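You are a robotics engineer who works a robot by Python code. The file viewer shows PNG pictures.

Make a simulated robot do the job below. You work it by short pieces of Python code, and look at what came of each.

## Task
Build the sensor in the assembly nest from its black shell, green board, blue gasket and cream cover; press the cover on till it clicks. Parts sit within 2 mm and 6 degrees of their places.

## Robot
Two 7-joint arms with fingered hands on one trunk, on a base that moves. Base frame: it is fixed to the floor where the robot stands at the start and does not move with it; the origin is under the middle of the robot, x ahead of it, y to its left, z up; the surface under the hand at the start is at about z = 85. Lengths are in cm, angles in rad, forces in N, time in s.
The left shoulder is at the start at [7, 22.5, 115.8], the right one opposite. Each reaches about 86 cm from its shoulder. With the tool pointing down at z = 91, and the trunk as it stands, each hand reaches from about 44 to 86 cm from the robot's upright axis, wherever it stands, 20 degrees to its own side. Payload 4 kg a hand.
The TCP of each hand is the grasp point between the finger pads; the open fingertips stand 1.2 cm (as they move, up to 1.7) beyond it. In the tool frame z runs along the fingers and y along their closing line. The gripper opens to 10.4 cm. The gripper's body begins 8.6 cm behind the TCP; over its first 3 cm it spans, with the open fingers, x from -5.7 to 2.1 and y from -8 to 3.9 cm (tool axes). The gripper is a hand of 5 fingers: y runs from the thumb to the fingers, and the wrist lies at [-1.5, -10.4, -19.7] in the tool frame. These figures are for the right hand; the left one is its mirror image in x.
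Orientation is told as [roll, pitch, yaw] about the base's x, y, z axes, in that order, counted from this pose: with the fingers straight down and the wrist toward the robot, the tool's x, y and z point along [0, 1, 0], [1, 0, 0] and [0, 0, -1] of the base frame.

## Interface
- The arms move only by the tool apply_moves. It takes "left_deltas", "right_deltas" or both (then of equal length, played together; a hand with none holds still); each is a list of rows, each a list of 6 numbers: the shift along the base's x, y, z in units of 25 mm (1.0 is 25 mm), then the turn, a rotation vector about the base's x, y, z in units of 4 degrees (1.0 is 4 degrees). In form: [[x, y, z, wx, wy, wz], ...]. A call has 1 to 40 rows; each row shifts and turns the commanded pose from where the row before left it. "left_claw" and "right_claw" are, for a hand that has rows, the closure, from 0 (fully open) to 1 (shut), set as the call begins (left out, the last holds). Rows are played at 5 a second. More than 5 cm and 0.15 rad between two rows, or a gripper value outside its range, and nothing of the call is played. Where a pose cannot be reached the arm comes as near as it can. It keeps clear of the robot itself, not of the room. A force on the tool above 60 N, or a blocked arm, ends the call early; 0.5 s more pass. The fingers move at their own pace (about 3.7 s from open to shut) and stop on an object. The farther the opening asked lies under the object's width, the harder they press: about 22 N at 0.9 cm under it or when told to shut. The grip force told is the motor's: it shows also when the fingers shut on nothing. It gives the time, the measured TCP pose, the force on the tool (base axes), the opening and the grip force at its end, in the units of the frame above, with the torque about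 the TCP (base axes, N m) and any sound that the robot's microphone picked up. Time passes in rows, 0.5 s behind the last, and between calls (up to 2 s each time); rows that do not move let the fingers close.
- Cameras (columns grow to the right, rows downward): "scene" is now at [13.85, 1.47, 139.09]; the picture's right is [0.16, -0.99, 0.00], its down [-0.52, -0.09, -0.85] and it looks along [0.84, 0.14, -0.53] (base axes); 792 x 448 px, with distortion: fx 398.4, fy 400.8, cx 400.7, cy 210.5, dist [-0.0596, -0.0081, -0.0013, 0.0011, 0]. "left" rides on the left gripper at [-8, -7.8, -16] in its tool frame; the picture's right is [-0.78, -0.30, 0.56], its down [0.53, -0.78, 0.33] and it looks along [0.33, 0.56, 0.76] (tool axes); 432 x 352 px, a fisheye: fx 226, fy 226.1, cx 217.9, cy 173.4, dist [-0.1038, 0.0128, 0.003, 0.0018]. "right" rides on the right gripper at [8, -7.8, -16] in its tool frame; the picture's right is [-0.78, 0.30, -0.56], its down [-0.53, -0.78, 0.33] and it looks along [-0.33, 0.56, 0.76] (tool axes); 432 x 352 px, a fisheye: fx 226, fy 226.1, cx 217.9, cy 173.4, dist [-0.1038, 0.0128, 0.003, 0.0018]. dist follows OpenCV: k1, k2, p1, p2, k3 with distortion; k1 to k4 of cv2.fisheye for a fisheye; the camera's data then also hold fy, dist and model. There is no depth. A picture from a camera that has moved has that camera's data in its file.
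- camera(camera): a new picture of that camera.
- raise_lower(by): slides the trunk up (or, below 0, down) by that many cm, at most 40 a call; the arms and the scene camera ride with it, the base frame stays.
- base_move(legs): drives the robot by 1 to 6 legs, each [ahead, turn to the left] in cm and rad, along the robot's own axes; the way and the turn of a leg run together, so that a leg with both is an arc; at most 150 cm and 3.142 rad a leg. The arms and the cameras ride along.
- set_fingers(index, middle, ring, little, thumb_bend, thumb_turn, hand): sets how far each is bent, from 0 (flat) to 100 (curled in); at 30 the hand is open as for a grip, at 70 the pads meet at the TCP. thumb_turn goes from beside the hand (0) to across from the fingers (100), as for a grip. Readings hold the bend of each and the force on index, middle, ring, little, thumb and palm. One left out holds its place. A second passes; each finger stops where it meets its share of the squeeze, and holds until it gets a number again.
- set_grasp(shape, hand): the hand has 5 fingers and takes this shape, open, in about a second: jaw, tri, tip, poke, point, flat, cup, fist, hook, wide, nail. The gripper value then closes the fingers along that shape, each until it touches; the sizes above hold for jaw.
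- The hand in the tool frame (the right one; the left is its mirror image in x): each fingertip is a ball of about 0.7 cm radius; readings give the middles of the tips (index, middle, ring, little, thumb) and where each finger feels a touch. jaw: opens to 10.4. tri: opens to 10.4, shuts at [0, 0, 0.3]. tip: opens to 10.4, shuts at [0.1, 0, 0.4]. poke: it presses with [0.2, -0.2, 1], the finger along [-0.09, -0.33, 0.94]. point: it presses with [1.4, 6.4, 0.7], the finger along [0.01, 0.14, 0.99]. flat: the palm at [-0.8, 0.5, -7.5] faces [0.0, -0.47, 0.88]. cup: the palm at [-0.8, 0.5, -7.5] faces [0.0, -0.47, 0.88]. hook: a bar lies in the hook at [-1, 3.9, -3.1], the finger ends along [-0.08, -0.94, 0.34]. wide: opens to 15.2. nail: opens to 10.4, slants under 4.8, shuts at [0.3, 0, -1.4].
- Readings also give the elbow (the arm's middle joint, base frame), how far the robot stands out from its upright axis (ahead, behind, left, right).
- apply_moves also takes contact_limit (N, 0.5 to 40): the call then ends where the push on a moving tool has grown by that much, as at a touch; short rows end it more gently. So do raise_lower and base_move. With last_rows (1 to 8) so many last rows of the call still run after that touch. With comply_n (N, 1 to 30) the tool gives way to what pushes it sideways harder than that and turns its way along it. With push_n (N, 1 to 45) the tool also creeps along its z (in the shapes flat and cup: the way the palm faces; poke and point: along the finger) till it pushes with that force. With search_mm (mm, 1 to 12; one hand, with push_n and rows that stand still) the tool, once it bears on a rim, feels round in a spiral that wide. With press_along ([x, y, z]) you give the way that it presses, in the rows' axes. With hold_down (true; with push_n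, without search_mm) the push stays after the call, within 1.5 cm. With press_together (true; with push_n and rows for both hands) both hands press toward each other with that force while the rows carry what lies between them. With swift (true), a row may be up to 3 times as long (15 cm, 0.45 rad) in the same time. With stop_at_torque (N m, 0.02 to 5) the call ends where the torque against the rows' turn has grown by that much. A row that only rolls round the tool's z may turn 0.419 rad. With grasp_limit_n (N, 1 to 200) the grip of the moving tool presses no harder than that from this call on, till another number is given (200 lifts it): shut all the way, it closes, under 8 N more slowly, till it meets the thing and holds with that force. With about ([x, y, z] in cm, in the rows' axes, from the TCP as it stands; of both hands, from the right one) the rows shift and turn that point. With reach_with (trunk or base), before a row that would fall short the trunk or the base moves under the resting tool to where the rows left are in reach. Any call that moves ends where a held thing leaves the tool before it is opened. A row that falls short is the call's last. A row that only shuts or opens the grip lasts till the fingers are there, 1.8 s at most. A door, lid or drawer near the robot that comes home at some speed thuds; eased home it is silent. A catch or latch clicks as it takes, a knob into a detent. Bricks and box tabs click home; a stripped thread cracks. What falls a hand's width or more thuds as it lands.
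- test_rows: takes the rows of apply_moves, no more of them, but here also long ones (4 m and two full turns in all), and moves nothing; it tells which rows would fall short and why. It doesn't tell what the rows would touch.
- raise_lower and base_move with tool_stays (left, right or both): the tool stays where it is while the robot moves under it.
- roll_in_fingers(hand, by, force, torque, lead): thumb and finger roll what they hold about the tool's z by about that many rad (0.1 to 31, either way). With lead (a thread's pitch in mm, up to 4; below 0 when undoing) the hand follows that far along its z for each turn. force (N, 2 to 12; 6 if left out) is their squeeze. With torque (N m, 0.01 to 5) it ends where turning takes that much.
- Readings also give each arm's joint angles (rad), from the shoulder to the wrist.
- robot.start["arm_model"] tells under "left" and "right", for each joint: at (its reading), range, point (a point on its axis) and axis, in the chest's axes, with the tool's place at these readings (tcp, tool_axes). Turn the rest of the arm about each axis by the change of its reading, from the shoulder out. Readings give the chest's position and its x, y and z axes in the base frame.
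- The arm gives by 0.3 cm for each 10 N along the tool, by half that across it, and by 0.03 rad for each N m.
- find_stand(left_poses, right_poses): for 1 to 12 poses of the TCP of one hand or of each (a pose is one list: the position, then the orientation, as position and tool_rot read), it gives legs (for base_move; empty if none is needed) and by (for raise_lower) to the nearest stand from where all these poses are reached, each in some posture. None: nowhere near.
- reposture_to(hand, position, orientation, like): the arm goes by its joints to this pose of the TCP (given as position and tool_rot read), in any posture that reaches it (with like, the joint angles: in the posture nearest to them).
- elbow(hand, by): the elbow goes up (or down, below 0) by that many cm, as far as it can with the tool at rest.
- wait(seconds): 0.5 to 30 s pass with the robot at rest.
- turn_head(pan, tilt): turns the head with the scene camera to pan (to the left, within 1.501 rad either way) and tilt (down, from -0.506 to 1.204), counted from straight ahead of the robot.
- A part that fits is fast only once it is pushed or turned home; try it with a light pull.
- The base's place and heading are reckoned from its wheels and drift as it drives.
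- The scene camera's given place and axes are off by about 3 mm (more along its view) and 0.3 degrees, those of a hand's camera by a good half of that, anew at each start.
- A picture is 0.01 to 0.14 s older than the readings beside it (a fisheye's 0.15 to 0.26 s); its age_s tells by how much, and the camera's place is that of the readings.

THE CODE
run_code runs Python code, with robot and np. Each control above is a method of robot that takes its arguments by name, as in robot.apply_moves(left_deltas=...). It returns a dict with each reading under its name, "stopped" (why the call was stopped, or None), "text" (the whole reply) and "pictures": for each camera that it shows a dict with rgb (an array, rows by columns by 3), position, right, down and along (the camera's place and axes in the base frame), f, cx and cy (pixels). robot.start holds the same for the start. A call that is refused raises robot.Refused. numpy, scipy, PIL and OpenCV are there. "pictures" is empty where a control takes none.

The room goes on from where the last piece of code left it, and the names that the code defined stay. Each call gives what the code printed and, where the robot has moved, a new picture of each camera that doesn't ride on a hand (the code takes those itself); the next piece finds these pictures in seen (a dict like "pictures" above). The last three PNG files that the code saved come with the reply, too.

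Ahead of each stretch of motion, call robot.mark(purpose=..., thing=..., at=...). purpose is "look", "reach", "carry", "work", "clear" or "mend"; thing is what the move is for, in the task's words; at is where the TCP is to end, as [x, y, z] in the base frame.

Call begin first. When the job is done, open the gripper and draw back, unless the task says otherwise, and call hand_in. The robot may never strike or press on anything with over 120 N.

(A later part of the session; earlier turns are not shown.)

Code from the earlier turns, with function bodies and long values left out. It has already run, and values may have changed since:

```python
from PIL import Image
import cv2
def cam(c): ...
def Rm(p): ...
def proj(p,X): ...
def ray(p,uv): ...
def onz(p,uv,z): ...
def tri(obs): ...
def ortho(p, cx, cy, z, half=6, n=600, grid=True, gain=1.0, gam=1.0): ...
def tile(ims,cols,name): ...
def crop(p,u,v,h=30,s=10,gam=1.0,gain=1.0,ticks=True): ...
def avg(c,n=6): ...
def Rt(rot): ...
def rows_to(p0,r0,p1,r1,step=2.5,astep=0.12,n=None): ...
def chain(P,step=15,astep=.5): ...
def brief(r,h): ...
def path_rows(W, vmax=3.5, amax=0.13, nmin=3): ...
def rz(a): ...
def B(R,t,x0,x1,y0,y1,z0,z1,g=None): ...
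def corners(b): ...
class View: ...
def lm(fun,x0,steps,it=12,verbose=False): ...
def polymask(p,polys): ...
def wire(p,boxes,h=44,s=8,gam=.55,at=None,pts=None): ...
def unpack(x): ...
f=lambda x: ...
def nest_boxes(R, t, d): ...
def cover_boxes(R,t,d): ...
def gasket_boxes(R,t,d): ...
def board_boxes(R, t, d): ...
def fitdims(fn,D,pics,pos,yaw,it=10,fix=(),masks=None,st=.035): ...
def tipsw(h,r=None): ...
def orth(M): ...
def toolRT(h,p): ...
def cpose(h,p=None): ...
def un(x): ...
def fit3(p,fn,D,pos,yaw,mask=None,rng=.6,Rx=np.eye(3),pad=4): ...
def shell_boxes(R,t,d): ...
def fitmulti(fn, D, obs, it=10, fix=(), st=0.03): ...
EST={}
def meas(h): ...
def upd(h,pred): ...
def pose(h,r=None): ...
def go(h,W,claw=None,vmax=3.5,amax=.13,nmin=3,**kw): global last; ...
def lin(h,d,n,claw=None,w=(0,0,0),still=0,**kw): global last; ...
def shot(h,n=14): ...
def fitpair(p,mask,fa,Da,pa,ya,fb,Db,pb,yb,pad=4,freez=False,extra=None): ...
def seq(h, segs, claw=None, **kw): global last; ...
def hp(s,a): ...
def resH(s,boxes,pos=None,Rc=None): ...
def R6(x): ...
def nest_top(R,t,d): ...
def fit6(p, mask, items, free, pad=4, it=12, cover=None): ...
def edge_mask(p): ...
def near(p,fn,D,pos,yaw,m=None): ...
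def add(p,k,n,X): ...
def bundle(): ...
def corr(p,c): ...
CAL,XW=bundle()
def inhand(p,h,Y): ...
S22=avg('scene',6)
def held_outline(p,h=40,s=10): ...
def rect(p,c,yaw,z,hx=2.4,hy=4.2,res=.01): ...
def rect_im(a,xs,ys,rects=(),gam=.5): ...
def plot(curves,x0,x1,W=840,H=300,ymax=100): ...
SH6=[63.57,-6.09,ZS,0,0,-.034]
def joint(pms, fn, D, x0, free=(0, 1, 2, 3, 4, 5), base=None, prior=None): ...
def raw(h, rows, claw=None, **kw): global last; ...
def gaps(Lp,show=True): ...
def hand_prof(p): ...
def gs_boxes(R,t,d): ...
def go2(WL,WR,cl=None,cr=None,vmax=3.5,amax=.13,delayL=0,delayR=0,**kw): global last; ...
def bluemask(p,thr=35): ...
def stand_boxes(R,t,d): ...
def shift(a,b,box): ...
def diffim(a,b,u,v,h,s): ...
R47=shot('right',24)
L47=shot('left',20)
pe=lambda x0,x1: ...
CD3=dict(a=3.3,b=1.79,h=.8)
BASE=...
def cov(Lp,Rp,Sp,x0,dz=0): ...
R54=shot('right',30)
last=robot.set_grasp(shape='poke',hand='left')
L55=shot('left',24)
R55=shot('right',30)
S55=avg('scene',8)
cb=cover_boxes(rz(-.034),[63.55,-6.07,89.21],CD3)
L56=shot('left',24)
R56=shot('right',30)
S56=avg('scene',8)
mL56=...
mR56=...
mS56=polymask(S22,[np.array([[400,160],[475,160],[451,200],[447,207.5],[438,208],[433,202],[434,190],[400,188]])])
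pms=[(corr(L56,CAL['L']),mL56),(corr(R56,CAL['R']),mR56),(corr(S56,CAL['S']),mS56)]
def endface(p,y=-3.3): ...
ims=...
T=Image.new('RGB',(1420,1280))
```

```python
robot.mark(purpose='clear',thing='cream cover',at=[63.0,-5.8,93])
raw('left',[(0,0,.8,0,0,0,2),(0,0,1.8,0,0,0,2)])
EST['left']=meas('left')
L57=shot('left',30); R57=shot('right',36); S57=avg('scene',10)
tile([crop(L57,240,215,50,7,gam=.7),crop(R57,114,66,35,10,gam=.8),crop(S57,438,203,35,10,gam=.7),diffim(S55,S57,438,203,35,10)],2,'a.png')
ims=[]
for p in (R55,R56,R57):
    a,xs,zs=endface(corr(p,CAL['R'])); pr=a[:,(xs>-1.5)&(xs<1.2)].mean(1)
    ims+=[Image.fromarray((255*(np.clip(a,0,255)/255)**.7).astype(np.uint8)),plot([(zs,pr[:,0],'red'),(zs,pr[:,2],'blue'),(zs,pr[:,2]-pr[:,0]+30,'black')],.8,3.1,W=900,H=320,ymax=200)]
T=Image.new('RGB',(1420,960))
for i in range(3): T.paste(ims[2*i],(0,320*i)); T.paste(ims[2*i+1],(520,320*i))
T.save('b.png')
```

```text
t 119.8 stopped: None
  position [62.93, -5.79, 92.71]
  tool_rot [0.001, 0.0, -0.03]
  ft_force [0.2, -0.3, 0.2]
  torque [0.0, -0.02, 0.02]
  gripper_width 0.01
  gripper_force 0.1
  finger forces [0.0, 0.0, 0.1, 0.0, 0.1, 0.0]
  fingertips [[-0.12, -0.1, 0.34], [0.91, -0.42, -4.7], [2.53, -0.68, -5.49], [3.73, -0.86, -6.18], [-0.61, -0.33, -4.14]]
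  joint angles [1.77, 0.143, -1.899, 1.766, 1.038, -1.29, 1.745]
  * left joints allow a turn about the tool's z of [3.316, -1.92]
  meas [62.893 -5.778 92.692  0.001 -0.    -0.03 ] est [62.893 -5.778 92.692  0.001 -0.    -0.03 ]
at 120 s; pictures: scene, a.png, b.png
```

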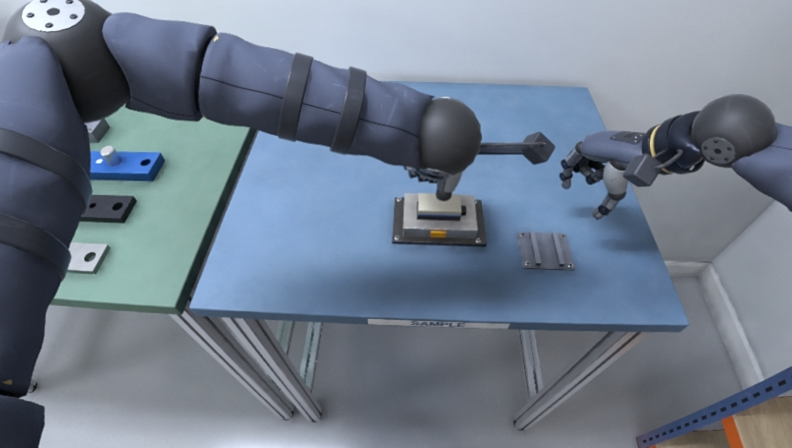

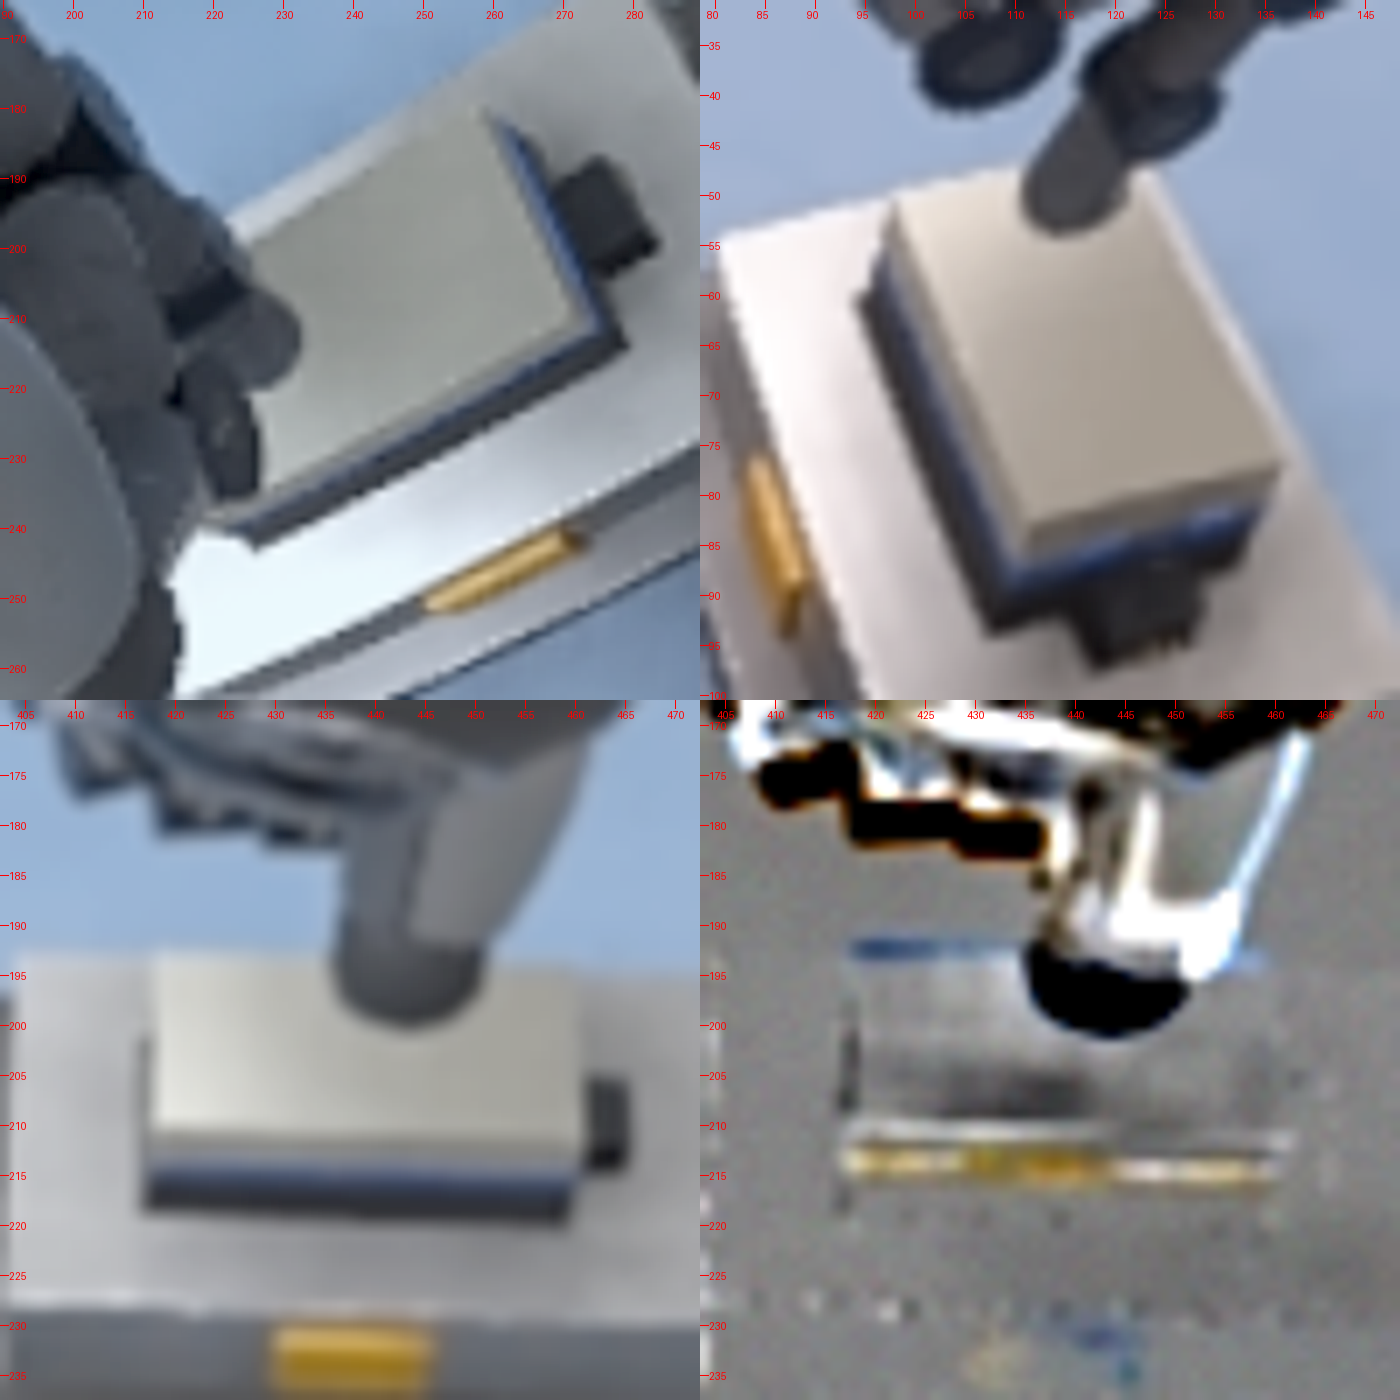

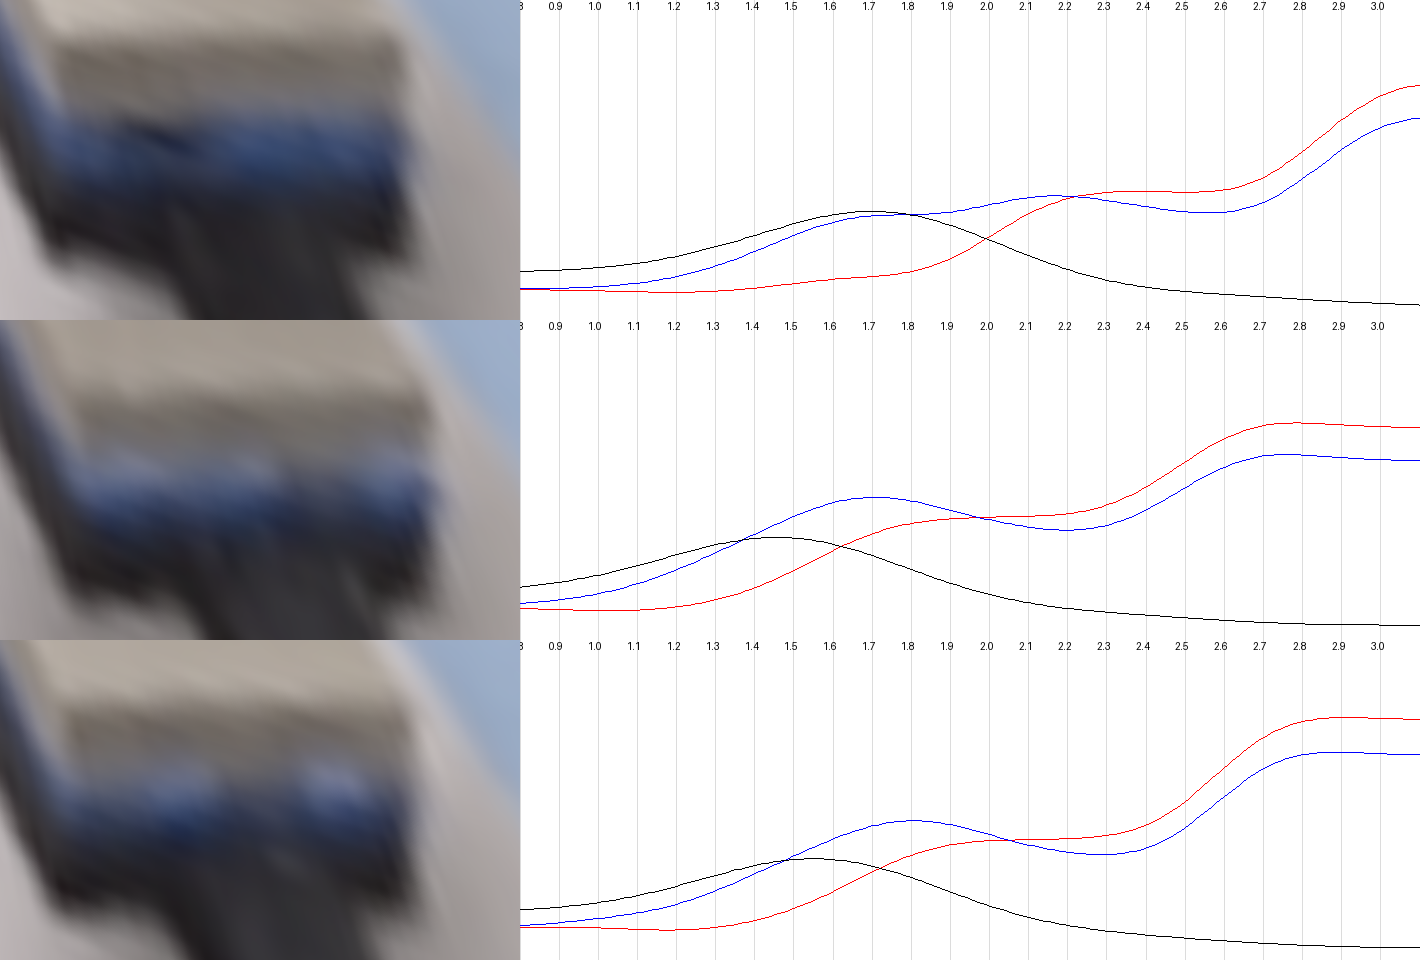

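```python
print(pose('left'),pose('right'))
print(last['text'][:3000])
```

```text
[62.893 -5.778 92.692  0.001 -0.    -0.03 ] [ 62.085 -26.993  93.047  -0.001  -0.004   0.501]
time: 119.8
left_position: [62.93, -5.79, 92.71]
left_tool_rot: [0.001, 0.0, -0.03]
left_ft_force: [0.2, -0.3, 0.2]
left_torque: [0.0, -0.02, 0.02]
left_gripper_width: 0.01
left_gripper_force: 0.1
left_shape: poke
left_bend: [71.0, 93.0, 95.0, 96.0, 100.0, 100.0]
left_finger forces: [0.0, 0.0, 0.1, 0.0, 0.1, 0.0]
left_fingertips: [[-0.12, -0.1, 0.34], [0.91, -0.42, -4.7], [2.53, -0.68, -5.49], [3.73, -0.86, -6.18], [-0.61, -0.33, -4.14]]
left_joint angles: [1.77, 0.143, -1.899, 1.766, 1.038, -1.29, 1.745]
left_elbow: [50.01, 25.1, 122.09]
right_position: [62.05, -27.2, 93.18]
right_tool_rot: [0.0, -0.002, 0.5]
right_ft_force: [0.5, 0.0, -0.3]
right_torque: [0.0, 0.04, -0.01]
right_gripper_width: 4.93
right_gripper_force: 0.1
right_shape: tip
right_bend: [50.0, 93.0, 95.0, 96.0, 51.0, 100.0]
right_finger forces: [0.0, 0.0, 0.0, 0.0, 0.0, 0.0]
right_fingertips: [[-0.04, 3.19, 0.37], [-0.88, -0.37, -4.66], [-2.51, -0.72, -5.58], [-3.62, -0.83, -6.16], [0.02, -3.29, 0.33]]
right_joint angles: [1.192, 1.246, -1.239, 2.016, -1.874, 0.97, -2.836]
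right_elbow: [29.47, -52.92, 112.02]
left joints allow a turn about the tool's z of: [3.316, -1.92]
trunk travel left (down, up): [-65.8, 28.2]
robot x, y, heading: [10.66, -0.06, 0.006]
stands out: [56.5, 27.0, 31.5, 60.4]
chest position: [10.89, -0.04, 116.19]
chest axes: [[1.0, 0.0014, -0.0004], [-0.0014, 1.0, 0.0003], [0.0004, -0.0003, 1.0]]
head pan, tilt: [0.0, 0.881]
at 120 s; pictures: none, as the robot has not moved
```

```python
robot.mark(purpose='clear',thing='cream cover',at=[60,18,103])
go('left',[[62.7,-3,98.5,0,0,-0.03],[60,18,103,0,0,0]],claw=0)
print(last['text'][:1500])
```

```text
10 rows
t 122.1 stopped: None
  position [59.99, 17.99, 102.96]
  tool_rot [-0.003, -0.001, -0.007]
  ft_force [0.9, -0.3, -0.5]
  torque [-0.02, 0.0, 0.0]
  gripper_width 0.01
  gripper_force 0.1
  finger forces [0.0, 0.0, 0.0, 0.1, 0.0, 0.0]
  fingertips [[-0.12, -0.1, 0.34], [0.91, -0.42, -4.7], [2.53, -0.68, -5.49], [3.73, -0.86, -6.18], [-0.61, -0.33, -4.14]]
  joint angles [2.047, 0.929, -1.894, 2.204, 1.203, -1.264, 1.344]
  * left joints allow a turn about the tool's z of [3.84, -2.269]
  meas [ 60.038  18.006 102.941  -0.003  -0.001  -0.008] est [ 60.017  18.003 102.974  -0.003  -0.001  -0.008]
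time: 122.1
left_position: [59.99, 17.99, 102.96]
left_tool_rot: [-0.003, -0.001, -0.007]
left_ft_force: [0.9, -0.3, -0.5]
left_torque: [-0.02, 0.0, 0.0]
left_gripper_width: 0.01
left_gripper_force: 0.1
left_shape: poke
left_bend: [71.0, 93.0, 95.0, 96.0, 100.0, 100.0]
left_finger forces: [0.0, 0.0, 0.0, 0.1, 0.0, 0.0]
left_fingertips: [[-0.12, -0.1, 0.34], [0.91, -0.42, -4.7], [2.53, -0.68, -5.49], [3.73, -0.86, -6.18], [-0.61, -0.33, -4.14]]
left_joint angles: [2.047, 0.929, -1.894, 2.204, 1.203, -1.264, 1.344]
left_elbow: [37.0, 47.84, 125.5]
right_position: [62.03, -27.17, 93.15]
right_tool_rot: [0.0, 0.0, 0.5]
right_ft_force: [-0.4, -0.1, -0.3]
right_torque: [-0.04, 0.02, 0.01]
right_gripper_width: 4.93
right_gripper_force: 0.0
right_shape: tip
right_bend: [50.0, 93.0, 95.0, 96.0, 51.0, 100.0]
right_finger forces: [0.1, 0.0, 0.0, 0.1, 0.0, 0.0]
right_fingertips: [[-0.04, 3.19, 0.37], [-0.88, -0.37, -4.66], [-2.51, -0.72, -5.58], [-3.62, -0.83, -6.16], [0.02, -3.29, 0.33]]
right_joint angles: [1.19, 1.246, -1.241, 2.016, -1.876, 0.969, -2.836]
right_elbow: [29.31, -52.95, 112.61]
left joints allow a turn about the tool's z of: [3.84, -2.269]
trunk travel left (down, up): [-65.8, 28.2]
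robot x, y, heading: [10.66, -0.06, 0.006]
stands out: [56.5, 27.0, 54.9, 60.4]
chest position: [10.76, -0.05, 116.37]
chest axes: [[1.0, 0.0014, -0.0003], [-0.0014, 1.0, -0.0001], [0.0003, 0.0001, 1.0]]
head pan, tilt: [0.0, 0.881]
at 122 s; pictures: scene
```

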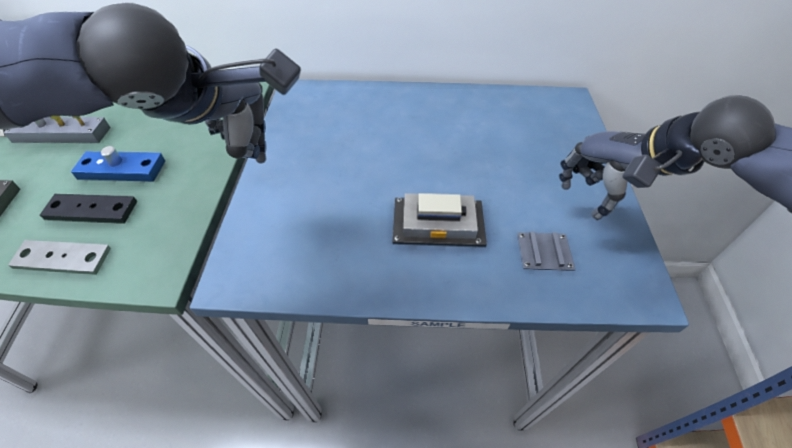

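```python
last=robot.set_grasp(shape='jaw',hand='left'); print(last['stopped'], last['left_gripper_width'])
ps=avg('scene',6)
pr=robot.camera(camera='right')['pictures']['right']
pl=robot.camera(camera='left')['pictures']['left']
from PIL import Image
a=crop(ps,438,212,50,8); b=crop(pr,114,66,50,8)
tile([a,b],2,'final.png')
Image.fromarray(np.hstack([pl['rgb'],pr['rgb']]).astype(np.uint8)).save('final_hands.png')
```

```text
None 9.36
at 128 s; pictures: scene, final.png, final_hands.png
```

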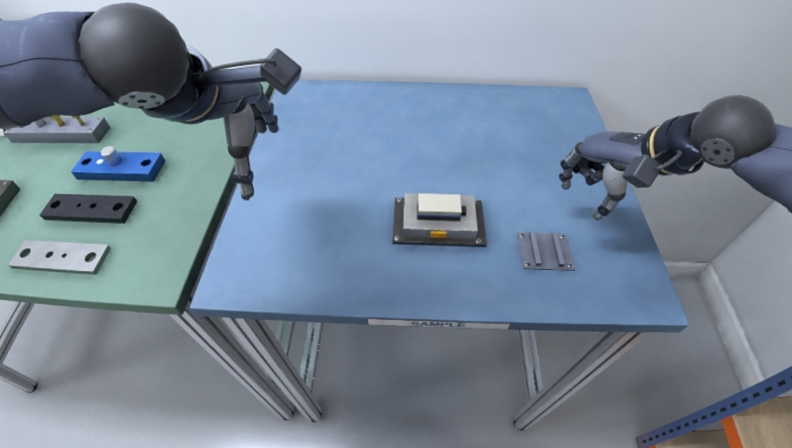

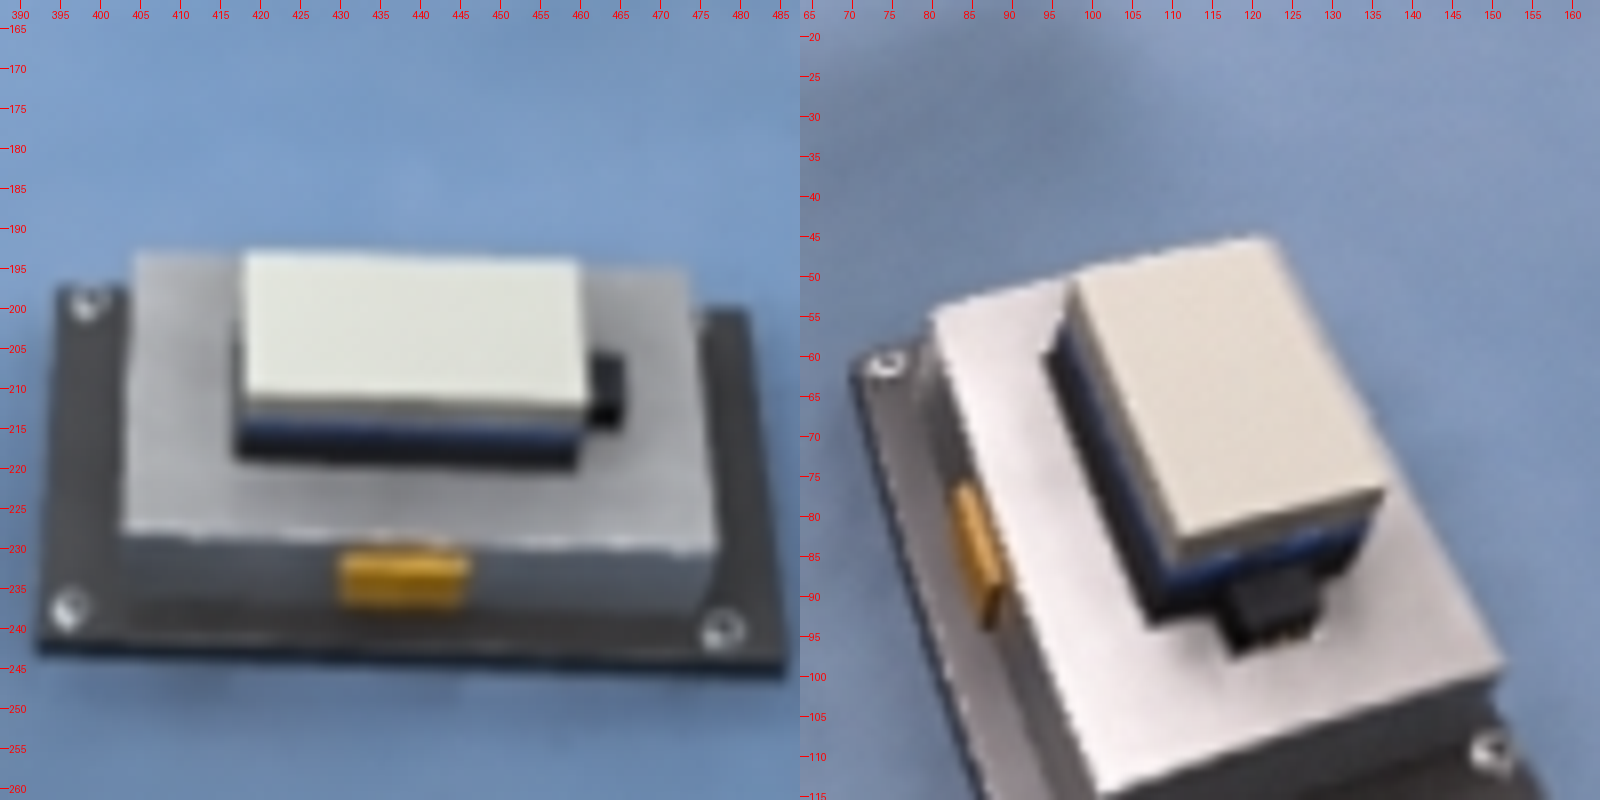

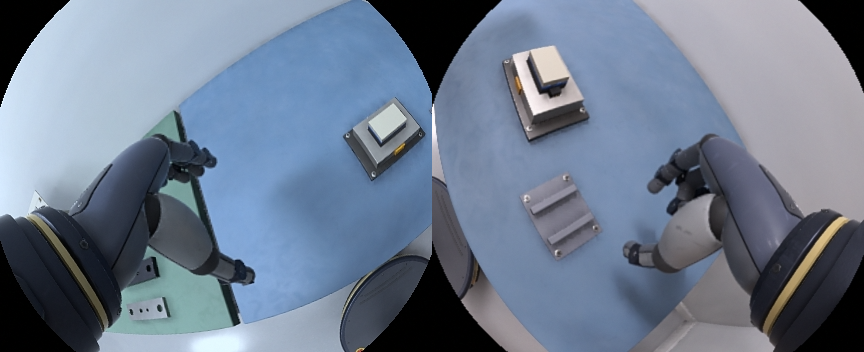

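Request:
hand_in()

```text
Handed in.
```

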